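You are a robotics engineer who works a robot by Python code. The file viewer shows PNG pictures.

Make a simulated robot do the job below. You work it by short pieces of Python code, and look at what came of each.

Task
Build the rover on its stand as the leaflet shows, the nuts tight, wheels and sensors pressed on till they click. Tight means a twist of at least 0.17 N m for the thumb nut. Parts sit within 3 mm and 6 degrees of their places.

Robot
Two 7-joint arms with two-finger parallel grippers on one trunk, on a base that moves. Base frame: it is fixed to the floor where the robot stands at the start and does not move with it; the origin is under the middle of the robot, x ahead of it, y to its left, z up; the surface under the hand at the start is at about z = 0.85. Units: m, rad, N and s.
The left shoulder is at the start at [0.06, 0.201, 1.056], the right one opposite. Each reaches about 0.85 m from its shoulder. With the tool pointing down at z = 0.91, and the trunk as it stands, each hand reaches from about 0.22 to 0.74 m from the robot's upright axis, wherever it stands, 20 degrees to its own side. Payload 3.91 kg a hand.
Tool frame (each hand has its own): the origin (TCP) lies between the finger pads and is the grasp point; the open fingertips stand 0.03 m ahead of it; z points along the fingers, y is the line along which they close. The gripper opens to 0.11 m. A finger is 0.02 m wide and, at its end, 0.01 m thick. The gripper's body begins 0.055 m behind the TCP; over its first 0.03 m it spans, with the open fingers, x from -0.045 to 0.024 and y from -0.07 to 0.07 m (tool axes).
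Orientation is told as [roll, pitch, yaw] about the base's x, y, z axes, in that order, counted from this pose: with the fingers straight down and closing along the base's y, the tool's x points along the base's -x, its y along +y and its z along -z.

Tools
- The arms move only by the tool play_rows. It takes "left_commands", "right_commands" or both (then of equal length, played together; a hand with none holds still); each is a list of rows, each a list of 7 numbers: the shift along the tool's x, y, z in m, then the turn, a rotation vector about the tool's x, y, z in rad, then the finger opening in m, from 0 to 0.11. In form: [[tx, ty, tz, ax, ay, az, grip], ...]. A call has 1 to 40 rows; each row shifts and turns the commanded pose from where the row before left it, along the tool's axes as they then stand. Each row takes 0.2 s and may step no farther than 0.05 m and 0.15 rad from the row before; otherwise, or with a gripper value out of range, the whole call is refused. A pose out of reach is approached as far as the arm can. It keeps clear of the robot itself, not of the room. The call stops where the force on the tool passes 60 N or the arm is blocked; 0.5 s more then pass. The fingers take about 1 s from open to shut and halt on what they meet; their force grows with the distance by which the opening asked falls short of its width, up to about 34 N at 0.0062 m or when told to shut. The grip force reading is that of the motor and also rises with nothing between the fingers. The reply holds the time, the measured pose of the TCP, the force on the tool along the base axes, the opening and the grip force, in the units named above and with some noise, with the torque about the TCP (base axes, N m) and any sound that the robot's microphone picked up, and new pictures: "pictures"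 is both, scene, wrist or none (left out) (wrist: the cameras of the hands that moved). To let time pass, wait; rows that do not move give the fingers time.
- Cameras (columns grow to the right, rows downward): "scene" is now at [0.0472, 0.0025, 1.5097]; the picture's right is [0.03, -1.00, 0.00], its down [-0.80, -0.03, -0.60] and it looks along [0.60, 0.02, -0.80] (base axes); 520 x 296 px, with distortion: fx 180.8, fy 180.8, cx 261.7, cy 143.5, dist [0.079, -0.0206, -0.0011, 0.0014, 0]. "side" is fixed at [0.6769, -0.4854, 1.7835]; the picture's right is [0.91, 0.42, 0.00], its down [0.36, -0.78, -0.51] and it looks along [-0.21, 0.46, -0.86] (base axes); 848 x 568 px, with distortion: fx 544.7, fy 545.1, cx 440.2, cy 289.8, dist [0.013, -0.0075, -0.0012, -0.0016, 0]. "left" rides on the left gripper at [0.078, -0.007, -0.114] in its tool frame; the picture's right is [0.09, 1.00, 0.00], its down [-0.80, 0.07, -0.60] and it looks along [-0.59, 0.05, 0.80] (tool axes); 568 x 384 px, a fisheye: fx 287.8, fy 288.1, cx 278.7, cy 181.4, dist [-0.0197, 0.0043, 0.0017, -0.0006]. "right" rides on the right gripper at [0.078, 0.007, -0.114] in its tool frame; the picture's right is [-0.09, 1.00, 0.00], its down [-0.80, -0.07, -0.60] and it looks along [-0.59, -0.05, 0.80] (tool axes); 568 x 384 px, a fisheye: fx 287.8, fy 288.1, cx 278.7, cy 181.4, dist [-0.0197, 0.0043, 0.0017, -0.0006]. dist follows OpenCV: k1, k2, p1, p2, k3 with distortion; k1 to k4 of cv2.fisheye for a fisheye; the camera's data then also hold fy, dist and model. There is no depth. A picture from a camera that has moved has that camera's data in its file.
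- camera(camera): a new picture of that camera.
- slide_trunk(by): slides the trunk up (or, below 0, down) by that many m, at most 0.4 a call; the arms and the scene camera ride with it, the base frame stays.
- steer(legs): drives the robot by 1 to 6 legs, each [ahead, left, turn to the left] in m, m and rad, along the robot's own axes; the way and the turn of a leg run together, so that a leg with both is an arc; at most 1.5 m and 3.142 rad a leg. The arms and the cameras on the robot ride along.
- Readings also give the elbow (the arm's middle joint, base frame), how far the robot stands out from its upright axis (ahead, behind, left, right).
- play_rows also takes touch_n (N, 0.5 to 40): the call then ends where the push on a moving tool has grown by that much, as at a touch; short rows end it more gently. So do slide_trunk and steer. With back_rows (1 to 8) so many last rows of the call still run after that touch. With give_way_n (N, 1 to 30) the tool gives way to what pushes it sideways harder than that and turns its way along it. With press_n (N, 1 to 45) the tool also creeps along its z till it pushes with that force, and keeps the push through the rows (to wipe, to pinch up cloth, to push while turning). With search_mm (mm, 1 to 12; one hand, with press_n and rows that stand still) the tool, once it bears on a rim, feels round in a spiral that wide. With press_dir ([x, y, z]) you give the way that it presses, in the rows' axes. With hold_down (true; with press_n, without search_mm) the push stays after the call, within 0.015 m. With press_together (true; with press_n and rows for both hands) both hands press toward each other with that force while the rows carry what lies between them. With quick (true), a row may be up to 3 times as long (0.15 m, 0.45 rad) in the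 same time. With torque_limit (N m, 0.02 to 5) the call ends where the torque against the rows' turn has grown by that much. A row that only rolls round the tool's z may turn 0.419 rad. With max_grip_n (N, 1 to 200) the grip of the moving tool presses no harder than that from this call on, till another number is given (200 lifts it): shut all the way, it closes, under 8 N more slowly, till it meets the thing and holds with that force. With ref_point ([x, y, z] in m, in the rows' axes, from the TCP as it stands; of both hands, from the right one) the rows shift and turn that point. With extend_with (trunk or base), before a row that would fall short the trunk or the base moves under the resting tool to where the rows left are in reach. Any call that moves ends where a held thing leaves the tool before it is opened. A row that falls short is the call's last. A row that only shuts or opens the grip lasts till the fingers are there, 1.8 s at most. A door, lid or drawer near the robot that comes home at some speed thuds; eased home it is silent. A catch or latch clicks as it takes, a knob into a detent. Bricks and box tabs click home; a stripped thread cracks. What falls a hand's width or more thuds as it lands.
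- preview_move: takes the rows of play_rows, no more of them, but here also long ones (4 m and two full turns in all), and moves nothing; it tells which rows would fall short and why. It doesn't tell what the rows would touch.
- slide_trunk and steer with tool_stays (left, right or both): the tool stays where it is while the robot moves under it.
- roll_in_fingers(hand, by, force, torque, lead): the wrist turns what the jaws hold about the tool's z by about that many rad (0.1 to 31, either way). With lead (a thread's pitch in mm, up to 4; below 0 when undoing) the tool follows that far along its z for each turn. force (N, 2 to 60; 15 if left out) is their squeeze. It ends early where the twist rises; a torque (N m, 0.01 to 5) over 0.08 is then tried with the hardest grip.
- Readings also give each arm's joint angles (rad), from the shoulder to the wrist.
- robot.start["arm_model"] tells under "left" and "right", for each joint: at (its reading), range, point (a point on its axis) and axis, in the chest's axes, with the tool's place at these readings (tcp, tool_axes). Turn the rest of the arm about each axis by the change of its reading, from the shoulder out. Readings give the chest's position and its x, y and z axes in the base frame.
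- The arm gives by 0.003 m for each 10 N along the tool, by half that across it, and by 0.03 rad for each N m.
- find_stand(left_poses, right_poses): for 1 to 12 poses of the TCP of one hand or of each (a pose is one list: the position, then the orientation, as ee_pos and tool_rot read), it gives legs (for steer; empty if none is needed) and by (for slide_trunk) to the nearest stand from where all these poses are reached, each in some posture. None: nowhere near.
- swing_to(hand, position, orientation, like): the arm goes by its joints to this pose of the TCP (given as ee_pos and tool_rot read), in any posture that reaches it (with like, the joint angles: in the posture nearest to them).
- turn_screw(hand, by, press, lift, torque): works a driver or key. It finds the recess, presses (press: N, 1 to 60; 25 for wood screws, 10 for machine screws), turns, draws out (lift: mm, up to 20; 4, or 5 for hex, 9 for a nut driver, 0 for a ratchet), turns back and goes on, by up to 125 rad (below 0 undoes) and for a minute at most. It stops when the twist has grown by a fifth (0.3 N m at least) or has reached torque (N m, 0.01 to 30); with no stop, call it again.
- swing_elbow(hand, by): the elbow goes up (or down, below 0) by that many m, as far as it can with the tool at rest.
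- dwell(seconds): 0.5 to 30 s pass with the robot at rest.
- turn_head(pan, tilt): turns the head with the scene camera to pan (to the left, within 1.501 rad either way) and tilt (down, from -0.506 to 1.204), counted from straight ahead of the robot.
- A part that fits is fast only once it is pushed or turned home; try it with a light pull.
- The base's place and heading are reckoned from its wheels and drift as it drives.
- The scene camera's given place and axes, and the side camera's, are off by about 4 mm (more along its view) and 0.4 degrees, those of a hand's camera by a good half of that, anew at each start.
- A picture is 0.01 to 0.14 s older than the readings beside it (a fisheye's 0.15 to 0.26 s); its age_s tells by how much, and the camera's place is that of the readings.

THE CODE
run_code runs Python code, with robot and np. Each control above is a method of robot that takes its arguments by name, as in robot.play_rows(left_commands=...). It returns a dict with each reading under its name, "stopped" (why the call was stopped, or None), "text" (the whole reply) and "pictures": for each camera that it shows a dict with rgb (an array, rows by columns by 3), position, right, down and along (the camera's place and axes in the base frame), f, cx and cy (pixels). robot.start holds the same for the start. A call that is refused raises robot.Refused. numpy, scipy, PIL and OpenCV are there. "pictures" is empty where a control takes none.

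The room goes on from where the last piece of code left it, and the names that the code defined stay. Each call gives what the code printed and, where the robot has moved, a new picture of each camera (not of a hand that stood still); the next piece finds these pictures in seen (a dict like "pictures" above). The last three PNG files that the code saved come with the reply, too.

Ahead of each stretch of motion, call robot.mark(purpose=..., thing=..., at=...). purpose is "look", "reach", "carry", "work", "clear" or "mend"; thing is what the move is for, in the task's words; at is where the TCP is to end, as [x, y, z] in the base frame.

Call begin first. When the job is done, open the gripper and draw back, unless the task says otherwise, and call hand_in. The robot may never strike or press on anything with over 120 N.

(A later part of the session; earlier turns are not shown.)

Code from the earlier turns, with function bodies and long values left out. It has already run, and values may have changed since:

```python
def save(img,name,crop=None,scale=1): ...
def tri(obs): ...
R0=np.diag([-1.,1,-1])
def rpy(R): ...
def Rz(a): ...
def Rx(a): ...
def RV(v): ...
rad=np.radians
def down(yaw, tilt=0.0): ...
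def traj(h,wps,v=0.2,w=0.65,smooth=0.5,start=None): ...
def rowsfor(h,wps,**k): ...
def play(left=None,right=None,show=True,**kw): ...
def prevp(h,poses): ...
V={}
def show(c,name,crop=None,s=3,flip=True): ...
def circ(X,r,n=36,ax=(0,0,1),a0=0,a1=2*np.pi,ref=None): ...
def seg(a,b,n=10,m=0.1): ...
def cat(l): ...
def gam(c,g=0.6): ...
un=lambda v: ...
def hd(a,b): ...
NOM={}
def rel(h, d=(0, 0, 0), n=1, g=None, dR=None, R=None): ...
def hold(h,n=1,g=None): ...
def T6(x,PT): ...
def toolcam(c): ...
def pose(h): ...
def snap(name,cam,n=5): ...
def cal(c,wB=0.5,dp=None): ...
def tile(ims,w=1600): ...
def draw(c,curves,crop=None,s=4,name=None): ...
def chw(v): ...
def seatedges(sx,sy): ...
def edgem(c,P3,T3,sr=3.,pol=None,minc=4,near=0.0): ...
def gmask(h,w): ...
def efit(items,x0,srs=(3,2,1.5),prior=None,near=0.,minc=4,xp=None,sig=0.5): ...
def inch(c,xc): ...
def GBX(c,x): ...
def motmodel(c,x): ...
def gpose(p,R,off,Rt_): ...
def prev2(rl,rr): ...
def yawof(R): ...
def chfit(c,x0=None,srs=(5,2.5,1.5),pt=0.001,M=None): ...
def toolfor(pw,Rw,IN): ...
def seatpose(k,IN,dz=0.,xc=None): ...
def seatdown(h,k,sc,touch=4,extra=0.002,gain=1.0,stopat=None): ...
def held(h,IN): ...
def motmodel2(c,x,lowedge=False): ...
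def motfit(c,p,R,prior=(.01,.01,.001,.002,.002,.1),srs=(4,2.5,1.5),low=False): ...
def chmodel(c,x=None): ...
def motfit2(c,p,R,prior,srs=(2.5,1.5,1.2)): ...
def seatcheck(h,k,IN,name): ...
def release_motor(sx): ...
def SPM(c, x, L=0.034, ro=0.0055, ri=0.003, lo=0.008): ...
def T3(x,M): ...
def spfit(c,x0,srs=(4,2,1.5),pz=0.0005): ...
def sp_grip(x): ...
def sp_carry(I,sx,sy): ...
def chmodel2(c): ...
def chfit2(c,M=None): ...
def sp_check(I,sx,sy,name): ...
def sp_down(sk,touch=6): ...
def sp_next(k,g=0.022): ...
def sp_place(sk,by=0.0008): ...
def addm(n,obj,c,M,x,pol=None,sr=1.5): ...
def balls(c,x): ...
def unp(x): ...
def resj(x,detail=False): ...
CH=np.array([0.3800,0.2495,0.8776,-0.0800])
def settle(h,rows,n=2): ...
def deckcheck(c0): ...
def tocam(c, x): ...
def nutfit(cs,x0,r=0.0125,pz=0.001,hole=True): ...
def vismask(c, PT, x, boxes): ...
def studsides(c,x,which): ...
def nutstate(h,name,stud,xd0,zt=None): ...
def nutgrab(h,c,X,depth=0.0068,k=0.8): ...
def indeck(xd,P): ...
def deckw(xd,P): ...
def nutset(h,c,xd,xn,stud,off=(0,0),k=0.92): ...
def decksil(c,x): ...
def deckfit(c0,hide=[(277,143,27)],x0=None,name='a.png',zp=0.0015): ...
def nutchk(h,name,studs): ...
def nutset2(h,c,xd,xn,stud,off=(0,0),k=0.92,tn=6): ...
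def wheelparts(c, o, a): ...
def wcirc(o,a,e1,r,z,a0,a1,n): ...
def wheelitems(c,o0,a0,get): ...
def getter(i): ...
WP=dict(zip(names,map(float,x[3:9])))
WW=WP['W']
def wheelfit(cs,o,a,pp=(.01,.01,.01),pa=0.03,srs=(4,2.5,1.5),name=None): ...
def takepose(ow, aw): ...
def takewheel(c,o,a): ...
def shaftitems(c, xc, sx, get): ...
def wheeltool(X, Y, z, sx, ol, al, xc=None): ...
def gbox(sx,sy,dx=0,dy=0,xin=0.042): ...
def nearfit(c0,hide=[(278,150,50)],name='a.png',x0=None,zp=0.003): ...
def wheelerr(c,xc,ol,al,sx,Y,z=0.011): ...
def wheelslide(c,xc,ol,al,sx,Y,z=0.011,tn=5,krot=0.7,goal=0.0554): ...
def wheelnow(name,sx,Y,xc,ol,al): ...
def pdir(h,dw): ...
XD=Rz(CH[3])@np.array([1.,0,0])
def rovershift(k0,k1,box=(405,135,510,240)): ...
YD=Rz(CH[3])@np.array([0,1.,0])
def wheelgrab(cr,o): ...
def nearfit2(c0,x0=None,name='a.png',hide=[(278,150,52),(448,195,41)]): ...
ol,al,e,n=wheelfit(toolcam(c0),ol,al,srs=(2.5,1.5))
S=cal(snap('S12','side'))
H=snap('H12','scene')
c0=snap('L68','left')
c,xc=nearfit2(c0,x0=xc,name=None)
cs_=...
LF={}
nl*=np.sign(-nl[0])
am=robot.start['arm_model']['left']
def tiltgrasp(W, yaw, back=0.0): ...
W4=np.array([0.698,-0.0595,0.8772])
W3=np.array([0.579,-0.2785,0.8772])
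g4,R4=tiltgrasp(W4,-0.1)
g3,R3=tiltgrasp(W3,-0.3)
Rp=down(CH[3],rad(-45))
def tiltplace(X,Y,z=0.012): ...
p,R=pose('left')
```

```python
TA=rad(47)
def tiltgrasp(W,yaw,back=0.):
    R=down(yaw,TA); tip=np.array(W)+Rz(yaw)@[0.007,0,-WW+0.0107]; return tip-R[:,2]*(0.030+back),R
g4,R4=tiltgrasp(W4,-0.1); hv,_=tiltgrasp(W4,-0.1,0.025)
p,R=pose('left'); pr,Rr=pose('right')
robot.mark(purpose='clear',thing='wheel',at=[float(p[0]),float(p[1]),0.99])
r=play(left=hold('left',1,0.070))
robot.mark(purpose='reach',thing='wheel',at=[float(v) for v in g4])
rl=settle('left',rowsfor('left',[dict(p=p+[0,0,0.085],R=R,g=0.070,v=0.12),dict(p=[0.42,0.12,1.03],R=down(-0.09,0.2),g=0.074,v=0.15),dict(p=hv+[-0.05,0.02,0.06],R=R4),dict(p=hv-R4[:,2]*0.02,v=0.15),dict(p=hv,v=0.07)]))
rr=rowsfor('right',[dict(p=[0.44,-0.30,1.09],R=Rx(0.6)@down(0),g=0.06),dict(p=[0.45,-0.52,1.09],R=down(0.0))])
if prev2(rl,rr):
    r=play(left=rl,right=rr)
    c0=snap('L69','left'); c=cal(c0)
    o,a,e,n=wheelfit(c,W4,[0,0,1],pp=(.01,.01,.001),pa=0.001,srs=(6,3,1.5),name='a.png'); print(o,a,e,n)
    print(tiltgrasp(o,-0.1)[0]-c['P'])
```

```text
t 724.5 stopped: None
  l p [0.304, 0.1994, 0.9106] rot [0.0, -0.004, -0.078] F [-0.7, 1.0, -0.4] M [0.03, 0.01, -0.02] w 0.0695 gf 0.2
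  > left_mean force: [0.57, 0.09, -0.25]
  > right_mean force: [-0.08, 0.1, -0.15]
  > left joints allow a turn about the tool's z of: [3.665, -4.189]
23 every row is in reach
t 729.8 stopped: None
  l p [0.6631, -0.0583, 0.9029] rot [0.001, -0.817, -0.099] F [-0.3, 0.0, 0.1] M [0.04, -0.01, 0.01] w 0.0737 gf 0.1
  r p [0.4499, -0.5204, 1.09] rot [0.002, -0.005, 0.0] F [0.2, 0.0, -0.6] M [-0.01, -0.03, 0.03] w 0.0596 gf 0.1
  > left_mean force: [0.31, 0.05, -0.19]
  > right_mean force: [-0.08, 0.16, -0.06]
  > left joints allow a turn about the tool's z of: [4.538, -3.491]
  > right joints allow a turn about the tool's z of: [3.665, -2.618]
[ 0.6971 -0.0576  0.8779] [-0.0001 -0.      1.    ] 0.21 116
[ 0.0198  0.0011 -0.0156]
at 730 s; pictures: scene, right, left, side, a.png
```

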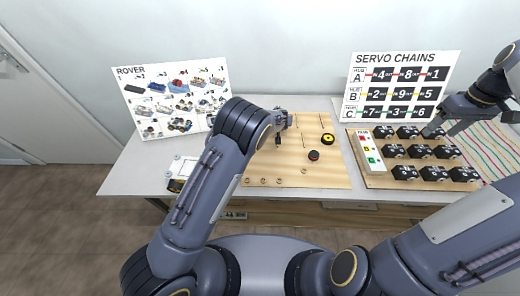

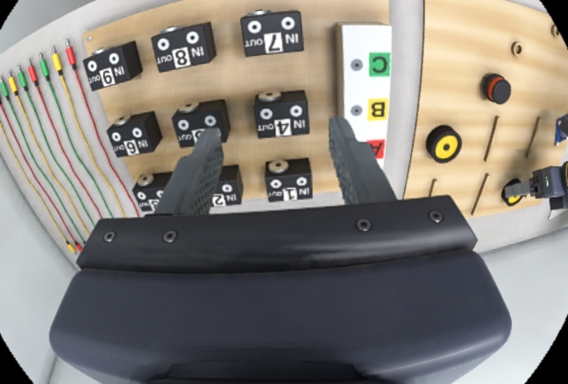

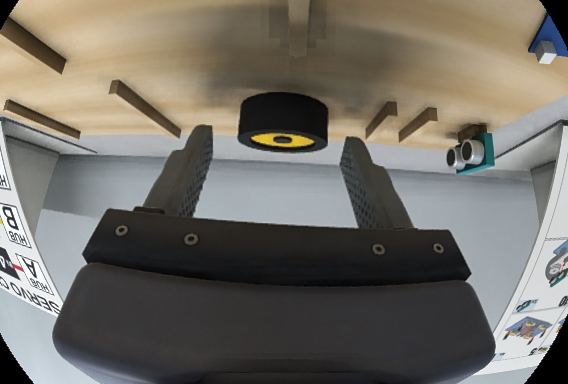

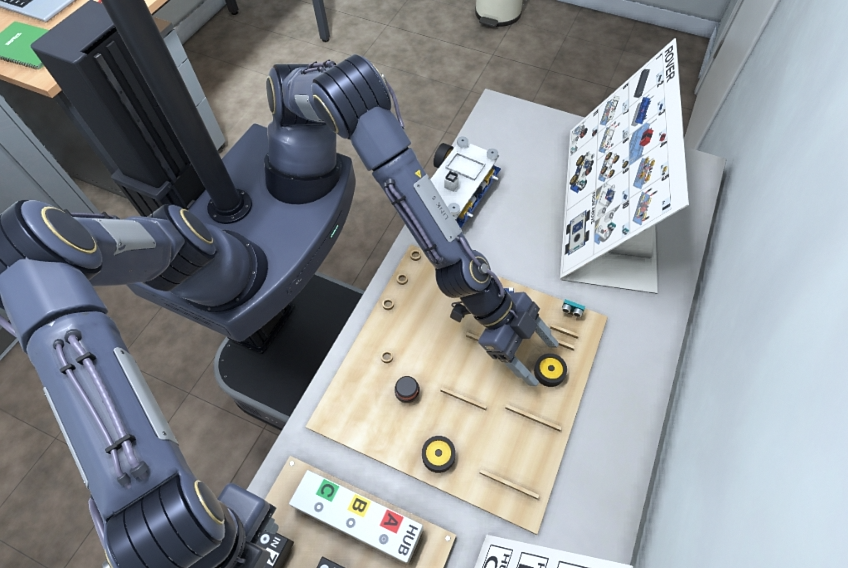

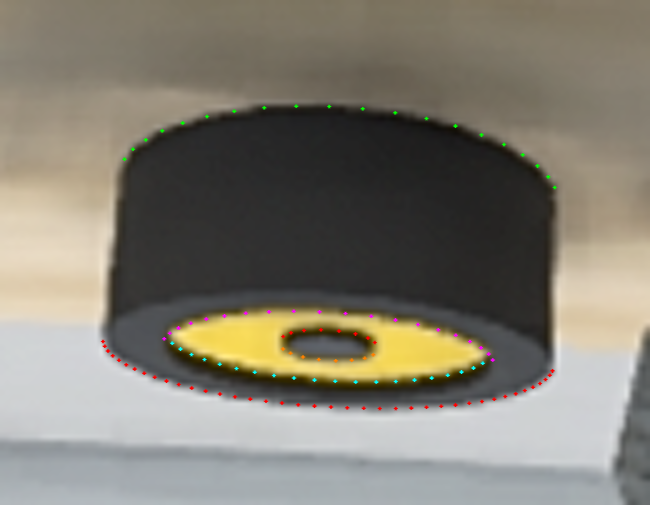

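```python
def tiltgrab(c,o,yaw):
    g,Rg=tiltgrasp(o+Rz(yaw)@[0.001,0,0],yaw); d=g-c['P']; print(d)
    robot.mark(purpose='reach',thing='wheel',at=[float(v) for v in g])
    lat=Rg[:,1]*(d@Rg[:,1])
    rows=rel('left',lat*0.9+(d-lat)*0.4,1,g=0.067)+rel('left',(d-lat)*0.58,3,g=0.067)+hold('left',1,0.067)+hold('left',1,0.0)
    r=play(left=rows); assert 0.052<r['left_width']<0.058
    c0=snap('tmp','left'); cc=cal(c0); Ru=cc['R']@R0
    ol,al,e,n=wheelfit(toolcam(c0),Ru.T@(o-cc['P']),Ru.T@np.array([0,0,1.]),pa=0.003,name='a.png'); print('in hand',ol,al,e,n,'world',cc['P']+Ru@ol,'expected',Ru.T@(o-cc['P']))
    return c0,ol,al
c0,ol,al=tiltgrab(c,o,-0.1); V['L70']=c0
show(V['L69'],'b.png',crop=(430,110,520,190),s=12)
```

```text
[ 0.0208  0.001  -0.0156]
t 732.2 stopped: None
  l p [0.6839, -0.0554, 0.8882] rot [-0.005, -0.822, -0.096] F [-0.4, -0.9, 0.3] M [0.02, -0.02, 0.01] w 0.0544 gf 33.7
  > left_mean force: [-0.08, -0.12, -0.05]
  > right_mean force: [-0.13, 0.1, -0.01]
  > left joints allow a turn about the tool's z of: [4.538, -3.316]
in hand [ 0.0022 -0.0003 -0.0166] [ 0.7314 -0.0035  0.6819] 0.22 103 world [ 0.6971 -0.0567  0.8784] expected [ 0.0018 -0.0011 -0.0171]
at 732 s; pictures: scene, left, side, a.png, b.png
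```

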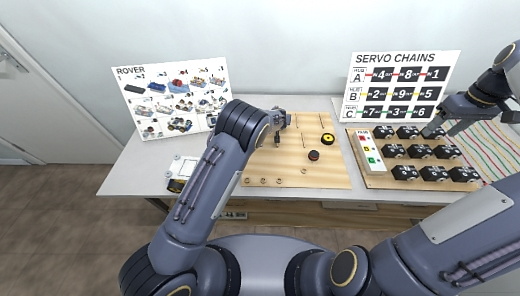

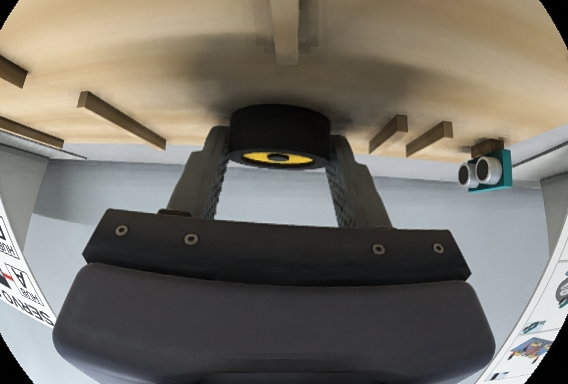

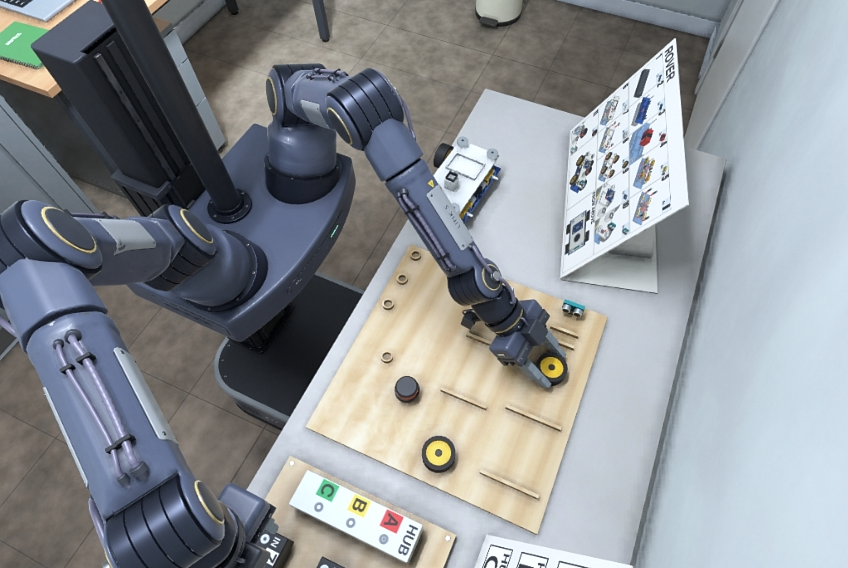

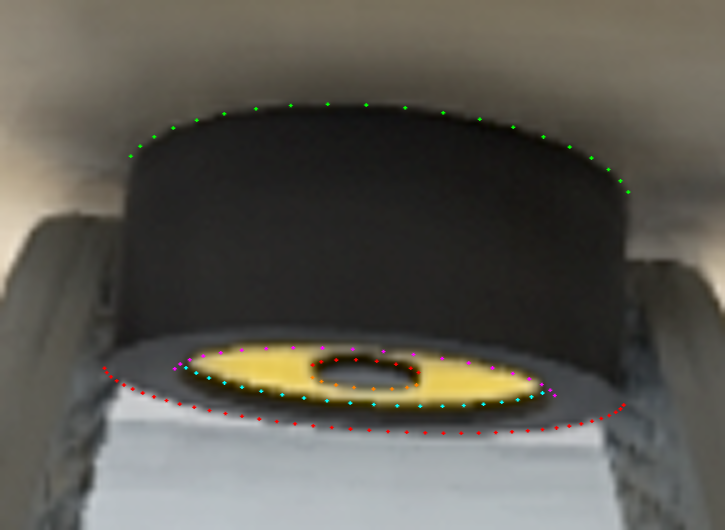

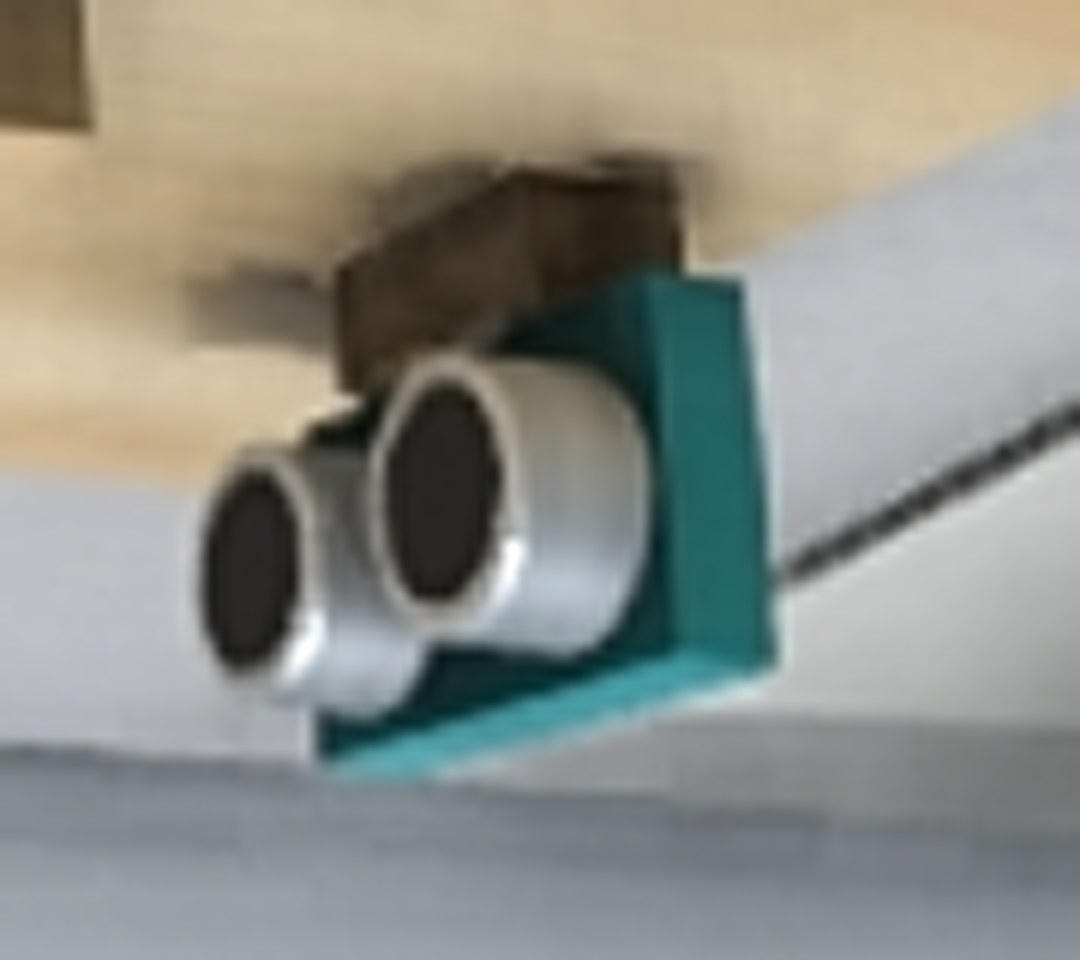

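```python
def farpose(ol,al,X,Y,z,xc=None):
    Rc_=Rz(CH[3]) if xc is None else RV(xc[3:]); oc=np.array(CH[:3])+[0.0008,0.001,0] if xc is None else xc[:3]
    xw=un(al); yw_=un(np.array([0,1.,0])-xw*xw[1]); Rw=np.c_[xw,yw_,np.cross(xw,yw_)]   # wheel frame in tool
    Ru=Rc_@Rw.T; return oc+Rc_@[X,Y,z]-Ru@(ol-al*WW),Ru@R0
def leafclear(h,wps,**k):
    st,out=traj(h,wps,**k); best=9
    for q,Q,g in out:
        pts=[(q-Q[:,2]*0.205,0.055),(q-Q[:,2]*0.14,0.05)]+[(q+Q@[x_,y_,z_],0.0) for x_ in(-0.045,0.024) for y_ in(-0.075,0.075) for z_ in(-0.055,-0.11)]+[(q+Q@[0.085,0,-0.125],0.03),(q+Q[:,2]*0.025,0.04)]
        for P_,r_ in pts:
            e1=un(LF['TL']-LF['TR']); e2=un(LF['TR']-LF['BR']); d=P_-LF['BR']
            a_=np.clip(d@e1,0,0.425); b_=np.clip(d@e2,0,0.305); best=min(best,np.linalg.norm(d-a_*e1-b_*e2)-r_)
    return best
p,R=pose('left'); hv,Rp=farpose(ol,al,0.072,0.058,0.0122); print(hv,rpy(Rp))
wps=[dict(p=p+[-0.005,0,0.06],R=R,v=0.15),dict(p=[0.55,0.10,1.0],R=down(-0.09,0.1),w=0.65),dict(p=hv+[0.002,-0.03,0.075],R=Rp),dict(p=hv+[0.004,0,0.02],v=0.12),dict(p=hv,v=0.05)]
print('leaflet',leafclear('left',wps))
rows=settle('left',rowsfor('left',wps)); t=robot.preview_move(left_commands=rows)['text']; print(len(rows),t)
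robot.mark(purpose='carry',thing='wheel',at=[float(v) for v in hv-XD*0.015])
if 'short' not in t and leafclear('left',wps)>0.025:
    r=play(left=rows); print(r['left_joint angles'])
    c0=snap('L71','left'); show(c0,'a.png',s=2.5)
```

```text
[0.4882 0.3004 0.9035] [-0.      0.7504 -0.0765]
leaflet 0.03554721177152879
24 every row is in reach
t 737.1 stopped: None
  l p [0.4877, 0.2996, 0.9043] rot [0.006, 0.753, -0.074] F [0.0, -0.1, -0.2] M [0.02, -0.02, 0.03] w 0.0544 gf 33.5
  > left_mean force: [0.03, 0.07, -0.71]
  > right_mean force: [0.1, 0.18, -0.26]
  > left joints allow a turn about the tool's z of: [3.142, -3.84]
[0.161, 1.042, 0.038, 0.99, -0.449, 1.847, -0.021]
at 737 s; pictures: scene, left, side, a.png
```

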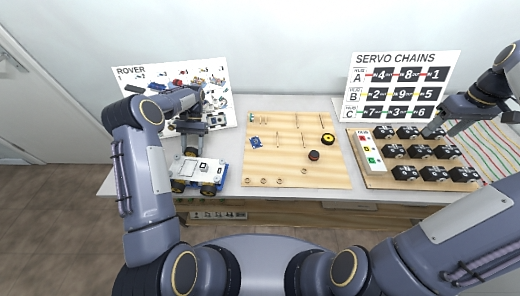

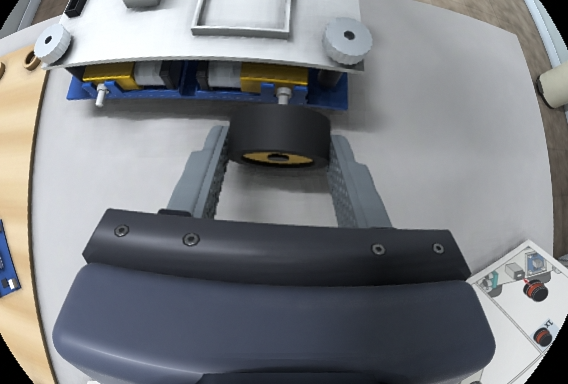

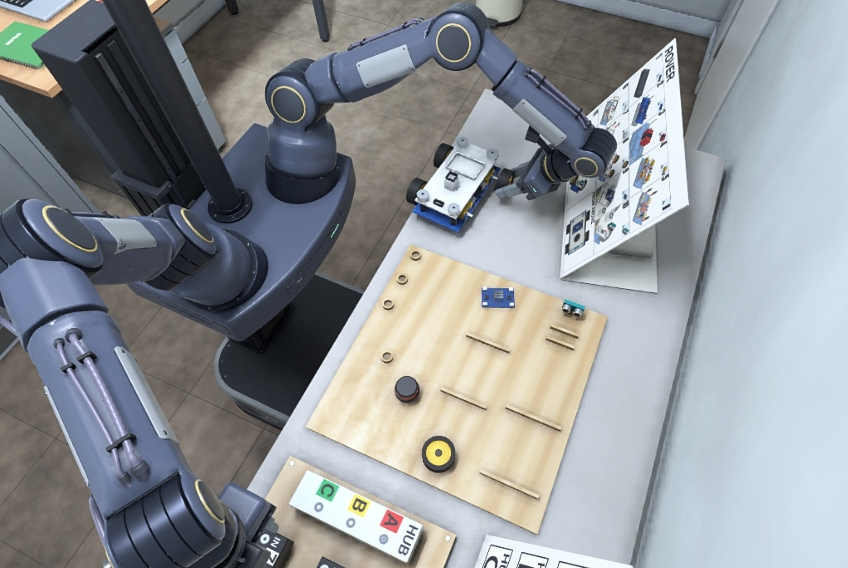

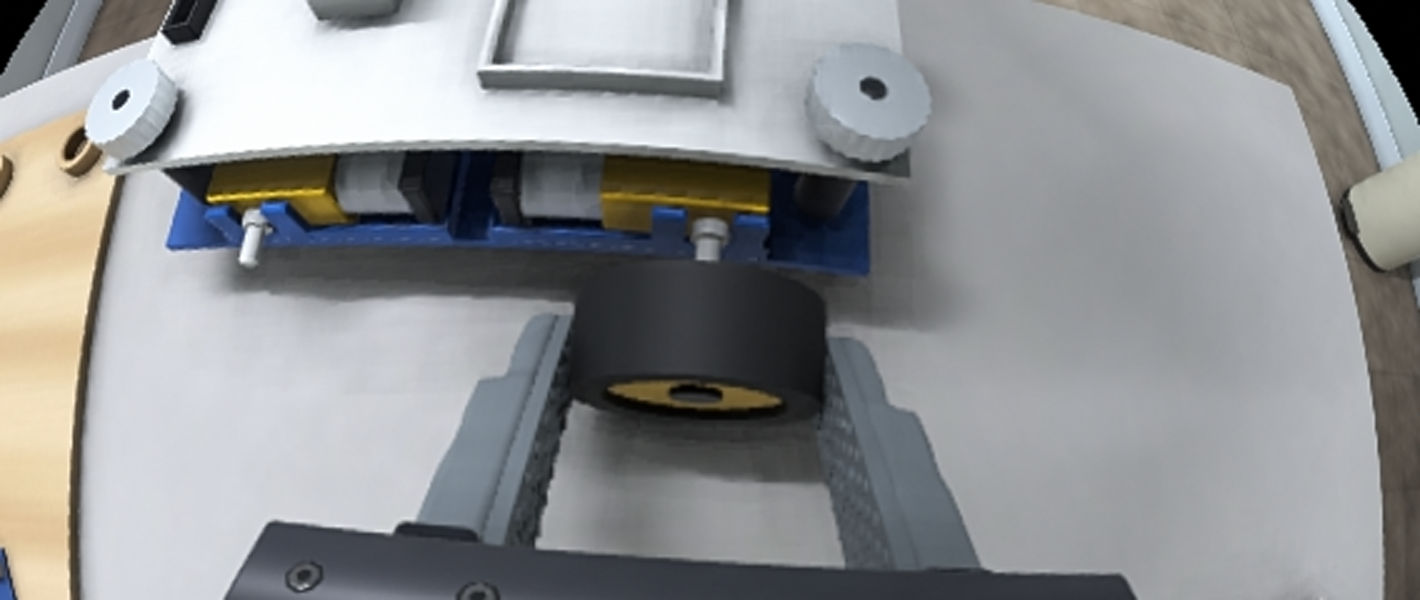

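```python
def farfit(c0,x0=None,name='a.png',hide=[(281,140,50)],ylim=(-0.1,0.1)):
    c=cal(c0); x=np.array([*CH[:3],0,0,-0.0805])+[0.001,0.001,0,0,0,0] if x0 is None else x0
    B=cat([seg([0.055,ylim[0],-0.003],[0.055,ylim[1],-0.003],70,0.01)]+[seg([0.055,sy*0.1,0],[0.032,sy*0.1,0],16,0.03) for sy in(-1,1)])
    B=vismask(c,B,x,hide); pr=[.01,.01,.003,.002,.002,.004]
    x,e,n=efit([(c,lambda x:T6(x,B),'blue')],x,srs=(5,2.5,1.5),prior=pr); print('chassis',x,e,n)
    if name: draw(gam(c,0.7),[T6(x,B)],None,None,name)
    return c,x
c,xc=farfit(c0)
cd,xd=deckfit(c0,hide=[(348,40,27),(52,44,22)],name=None); print('deck in chassis',indeck(xc,xd[:3]))
for sy in(1,-1):
    it=shaftitems(c,xc,1,lambda x:(x[0],x[1],0.065)); print(sy,efit(it,[sy*0.058,0.0115],srs=(2,1.5),prior=[.002,1e-5]))
    itc=[(c,lambda x:T6(xc,circ([0.056,x[0],x[1]],0.00475,16,ax=(1,0,0))))]; 
ims=[draw(gam(c,0.8),[shaftitems(c,xc,1,lambda x:(x[0],x[1],0.065))[0][1]([sy*0.058,0.0115])],None,14) for sy in(-1,1)]; save(tile(ims),'b.png')
def wheelfit2(c,o,a,name=None,pa=0.004):
    a=un(np.array(a,float)); e1=un(np.cross(a,[0.3,0.5,0.8])); e2=np.cross(a,e1)
    get=lambda x:(x[:3],un(a+x[3]*e1+x[4]*e2),WP); items=wheelitems(c,o,a,get)
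    x,e,n=efit(items,[*o,0,0],srs=(2.5,1.5),prior=[.01,.01,.01,pa,pa])
    if name: draw(gam(c,0.6),[it[1](x) for it in items],None,8,name)
    return x[:3],get(x)[1],e,n
print(ol,al); ol2,al2,e,n=wheelfit2(toolcam(c0),ol,al,'c.png'); print(ol2,al2,e,n)
wheelerr(c,xc,ol,al,1,0.058); wheelerr(c,xc,ol2,al2,1,0.058);
```

```text
chassis [ 0.3795  0.2512  0.8764 -0.0001  0.0001 -0.0824] 0.09 82
deck [ 0.3795  0.2509  0.9141  0.0002 -0.     -0.0828] 0.14 49
deck in chassis [-0.0001 -0.0003  0.0377]
1 (array([0.0581, 0.0115]), 0.32, 8)
-1 (array([-0.0581,  0.0115]), 0.03, 6)
[ 0.0022 -0.0003 -0.0166] [ 0.7314 -0.0035  0.6819]
[ 0.0024 -0.0003 -0.0171] [ 0.7342 -0.0024  0.6789] 0.43 90
inner face centre - shaft tip [ 0.0082 -0.0007  0.0033] axis [ 1.     -0.0002 -0.002 ]
inner face centre - shaft tip [ 0.008  -0.0008  0.0029] axis [ 1.      0.0009 -0.0062]
at 737 s; pictures: a.png, b.png, c.png
```

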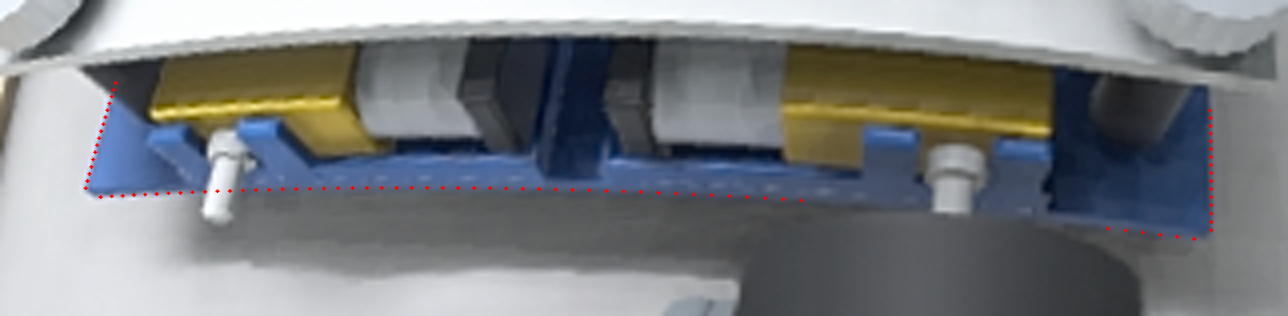

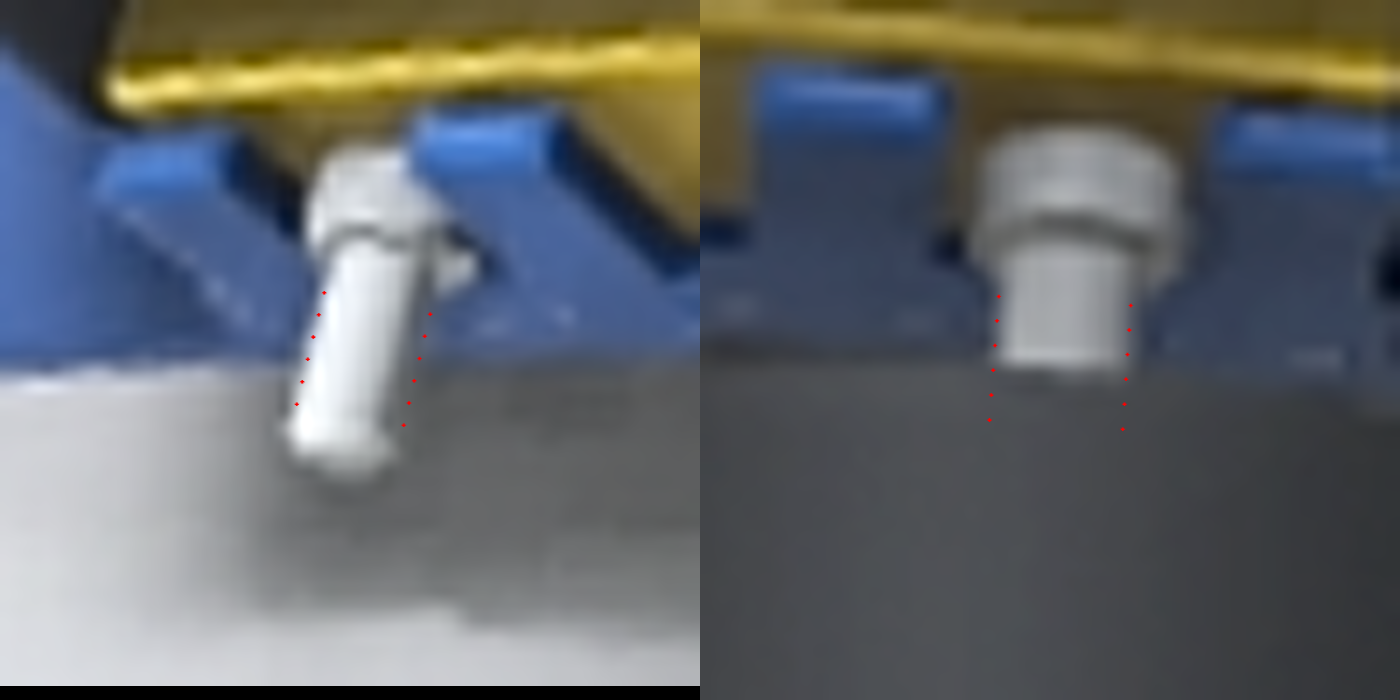

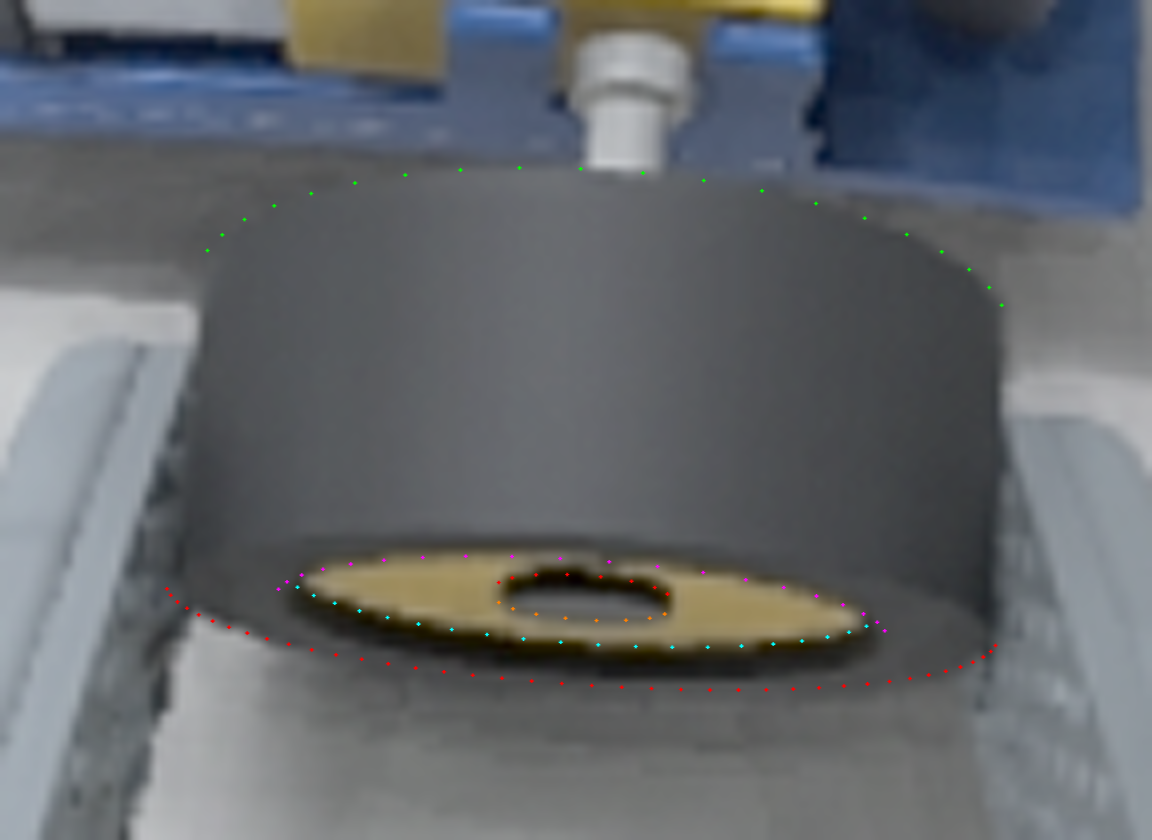

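```python
r=wheelslide(c,xc,ol,al,1,0.0581,z=0.0127,krot=0.5,goal=0.0562)
c0=snap('L72','left'); c,xc=farfit(c0,x0=xc); wheelerr(c,xc,ol,al,1,0.058); show(c0,'b.png',crop=(180,40,400,190),s=6)
```

```text
err [ 0.0082 -0.0008  0.0015] w [ 0.     -0.001   0.0001]
t 739.2 stopped: stopped in row 8 (left hand): the force on the tool changed by as much as was asked; the commanded pose now lies on the row's line, as far along as the tool got
  l p [0.4788, 0.3017, 0.9038] rot [0.004, 0.755, -0.075] F [-0.4, -2.6, 1.0] M [-0.04, 0.06, 0.04] w 0.0544 gf 33.9
  > left joints allow a turn about the tool's z of: [3.142, -3.84]
  > stopped in row 8 (left hand): the force on the tool changed by as much as was asked; the commanded pose now lies on the row's line, as far along as the tool got
chassis [ 0.3798  0.2513  0.8763 -0.0002  0.0001 -0.0837] 0.1 76
inner face centre - shaft tip [-0.0015  0.0006  0.0029] axis [ 1.      0.0027 -0.005 ]
at 739 s; pictures: scene, left, side, a.png, b.png
```

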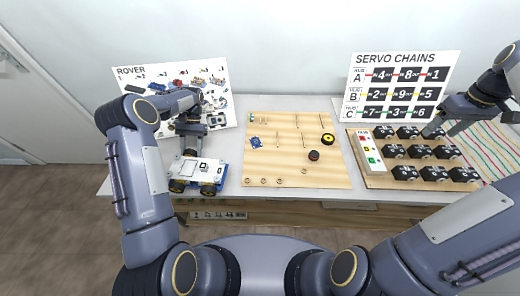

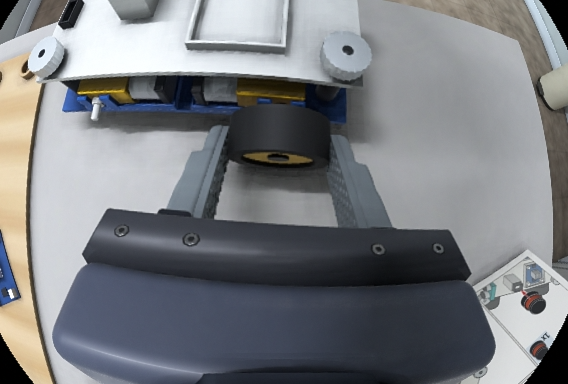

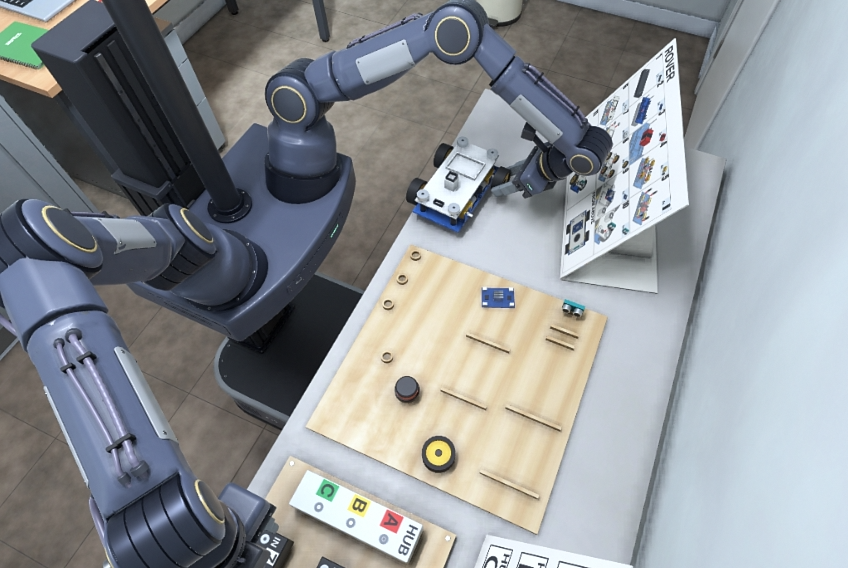

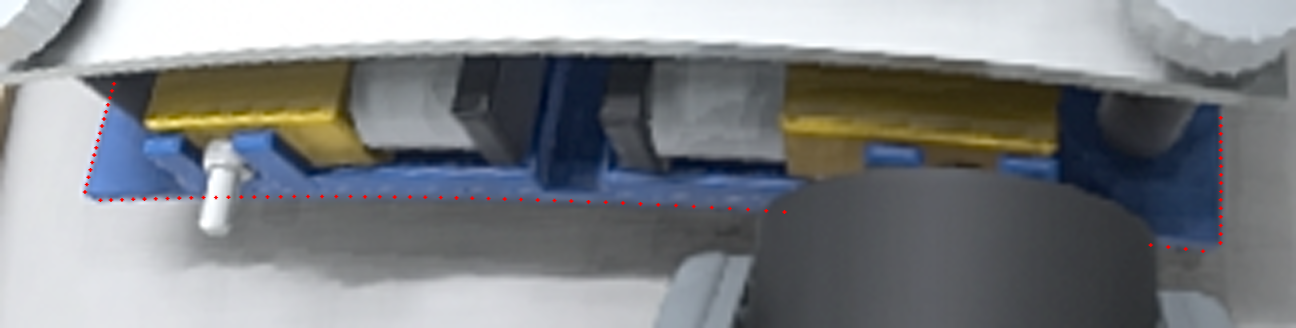

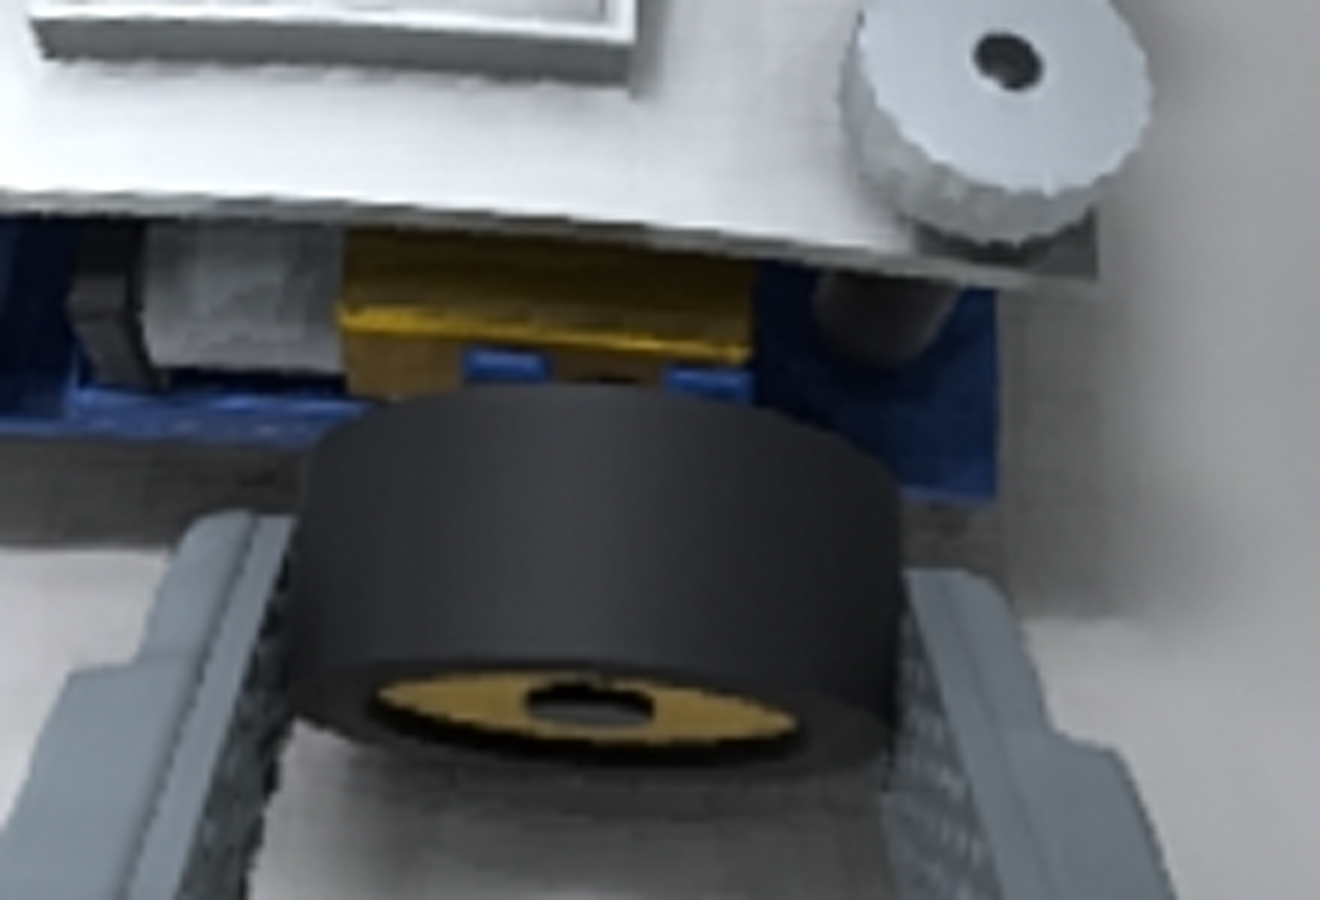

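```python
rows=rel('left',-XD*0.001-YD*0.0006+np.array([0,0,0.0001]),1)+rel('left',-XD*0.0078,5)
r=play(left=settle('left',rows),touch_n=9)
c0=snap('L73','left'); c,xc=farfit(c0,x0=xc,hide=[(281,135,54)]); wheelerr(c,xc,ol,al,1,0.058);
```

```text
t 741.0 stopped: None
  l p [0.4724, 0.3028, 0.9052] rot [0.006, 0.752, -0.077] F [3.4, -0.7, 0.2] M [-0.01, 0.0, 0.03] w 0.0544 gf 33.3
  > left_mean force: [3.44, 0.12, 1.67]
  > right_mean force: [0.21, 0.33, 0.08]
  > left joints allow a turn about the tool's z of: [3.142, -3.84]
  > heard: snap
chassis [ 0.3806  0.2518  0.8774 -0.0004  0.0001 -0.0858] 0.09 66
inner face centre - shaft tip [-0.0086 -0.      0.0032] axis [ 1.      0.0027 -0.0013]
at 741 s; pictures: scene, left, side, a.png
```

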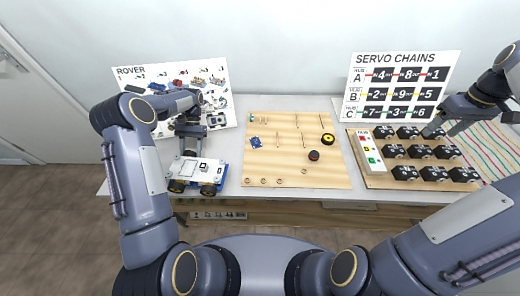

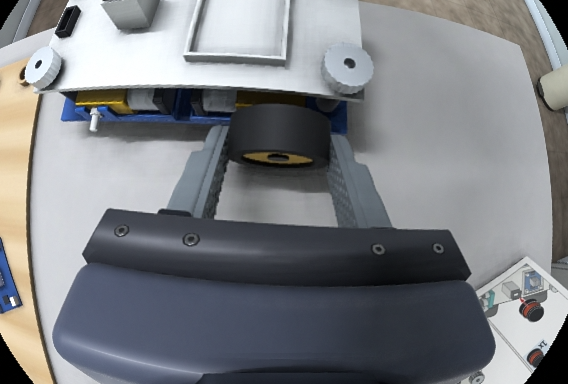

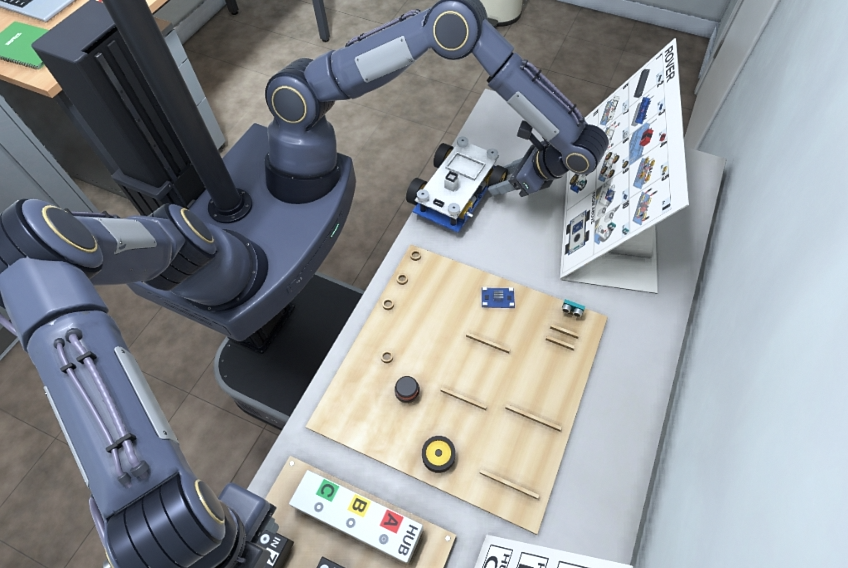

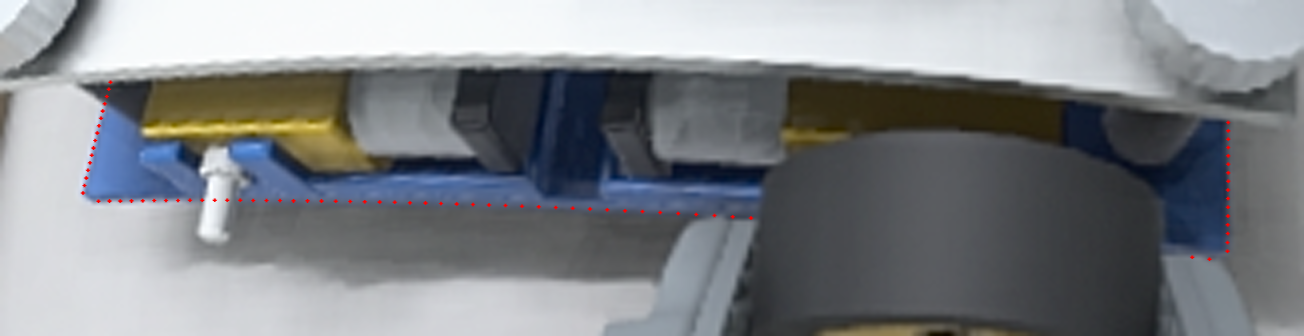

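```python
r=play(left=settle('left',rel('left',XD*0.0046,4),3),touch_n=9)
c0=snap('L74','left'); c,xc=farfit(c0,x0=xc,hide=[(281,135,54)],name=None); wheelerr(c,xc,ol,al,1,0.058);
```

```text
t 742.6 stopped: None
  l p [0.4734, 0.3012, 0.905] rot [0.003, 0.759, -0.074] F [-3.9, -1.7, 1.5] M [0.01, 0.13, 0.09] w 0.0544 gf 33.2
  > left_mean force: [-4.27, -1.91, 2.65]
  > right_mean force: [-0.05, -0.28, -0.04]
  > left joints allow a turn about the tool's z of: [3.142, -3.84]
chassis [ 0.3807  0.2509  0.8775 -0.0005  0.0002 -0.0868] 0.12 66
inner face centre - shaft tip [-0.008   0.0002  0.0031] axis [ 0.9999  0.0071 -0.0083]
at 743 s; pictures: scene, side
```

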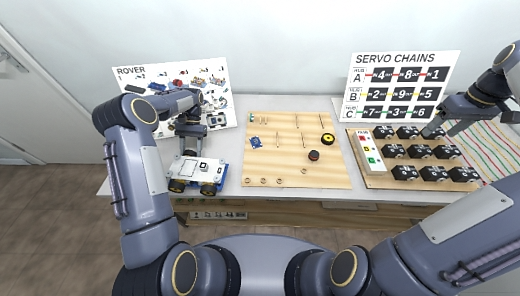

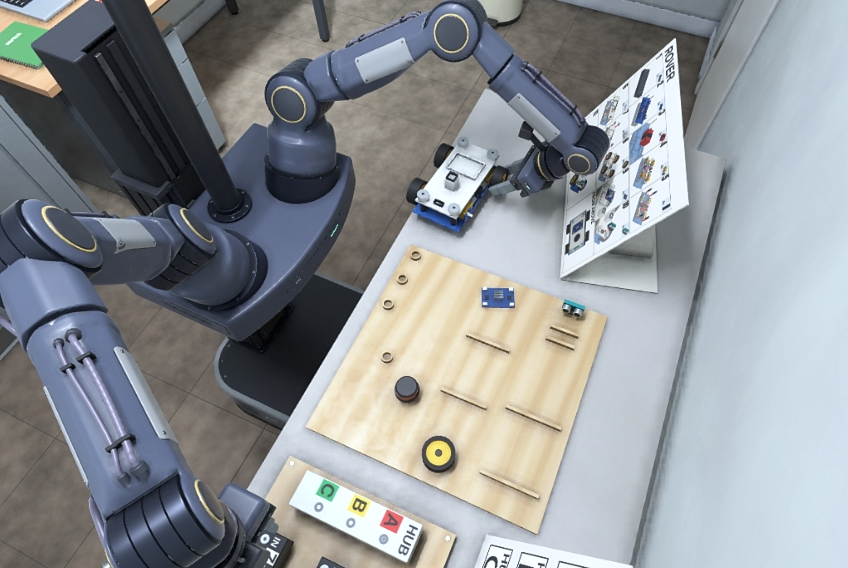

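```python
p,R=pose('left'); g3,R3=tiltgrasp(W3,-0.3); hv,_=tiltgrasp(W3,-0.3,0.025)
wps=[dict(p=p+[0.004,0,0.065],R=R,g=0.070,v=0.12),dict(p=[0.50,0.05,1.03],R=down(-0.2,0.0),g=0.074),dict(p=hv+[-0.02,0.03,0.09],R=R3),dict(p=hv-R3[:,2]*0.02+[0,0,0.005],v=0.15),dict(p=hv,v=0.07)]
print(leafclear('left',wps))
rows=settle('left',rowsfor('left',wps)); t=robot.preview_move(left_commands=rows)['text']; print(len(rows),t)
if 'short' not in t:
    robot.mark(purpose='clear',thing='wheel',at=[float(p[0]),float(p[1]),float(p[2]+0.065)])
    r=play(left=hold('left',1,0.070))
    robot.mark(purpose='reach',thing='wheel',at=[float(v) for v in g3])
    r=play(left=rows)
    c0=snap('L75','left'); c=cal(c0)
    o,a,e,n=wheelfit(c,W3,[0,0,1],pp=(.01,.01,.001),pa=0.001,srs=(6,3,1.5),name='a.png'); print(o,a,e,n)
    print(tiltgrasp(o,-0.3)[0]-c['P'])
    show(snap('R31','right'),'b.png',crop=(380,20,568,220),s=6)
```

```text
0.04884027544312173
26 every row is in reach
t 744.7 stopped: None
  l p [0.4731, 0.3013, 0.9038] rot [0.006, 0.758, -0.071] F [0.5, -0.6, 0.6] M [0.0, 0.0, 0.0] w 0.0704 gf 0.2
  > left_mean force: [-0.19, -0.6, -0.09]
  > right_mean force: [0.09, -0.22, -0.34]
  > left joints allow a turn about the tool's z of: [3.142, -3.84]
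t 750.7 stopped: None
  l p [0.5505, -0.2701, 0.9036] rot [0.003, -0.825, -0.301] F [0.2, 0.2, -0.1] M [0.02, 0.0, 0.04] w 0.0745 gf 0.1
  > left_mean force: [0.09, 0.24, 0.13]
  > right_mean force: [0.1, 0.1, 0.2]
  > left joints allow a turn about the tool's z of: [4.538, -2.793]
[ 0.5779 -0.2763  0.8793] [-0.0002  0.0001  1.    ] 0.23 116
[ 0.0144 -0.0023 -0.0142]
at 751 s; pictures: scene, left, side, a.png, b.png
```

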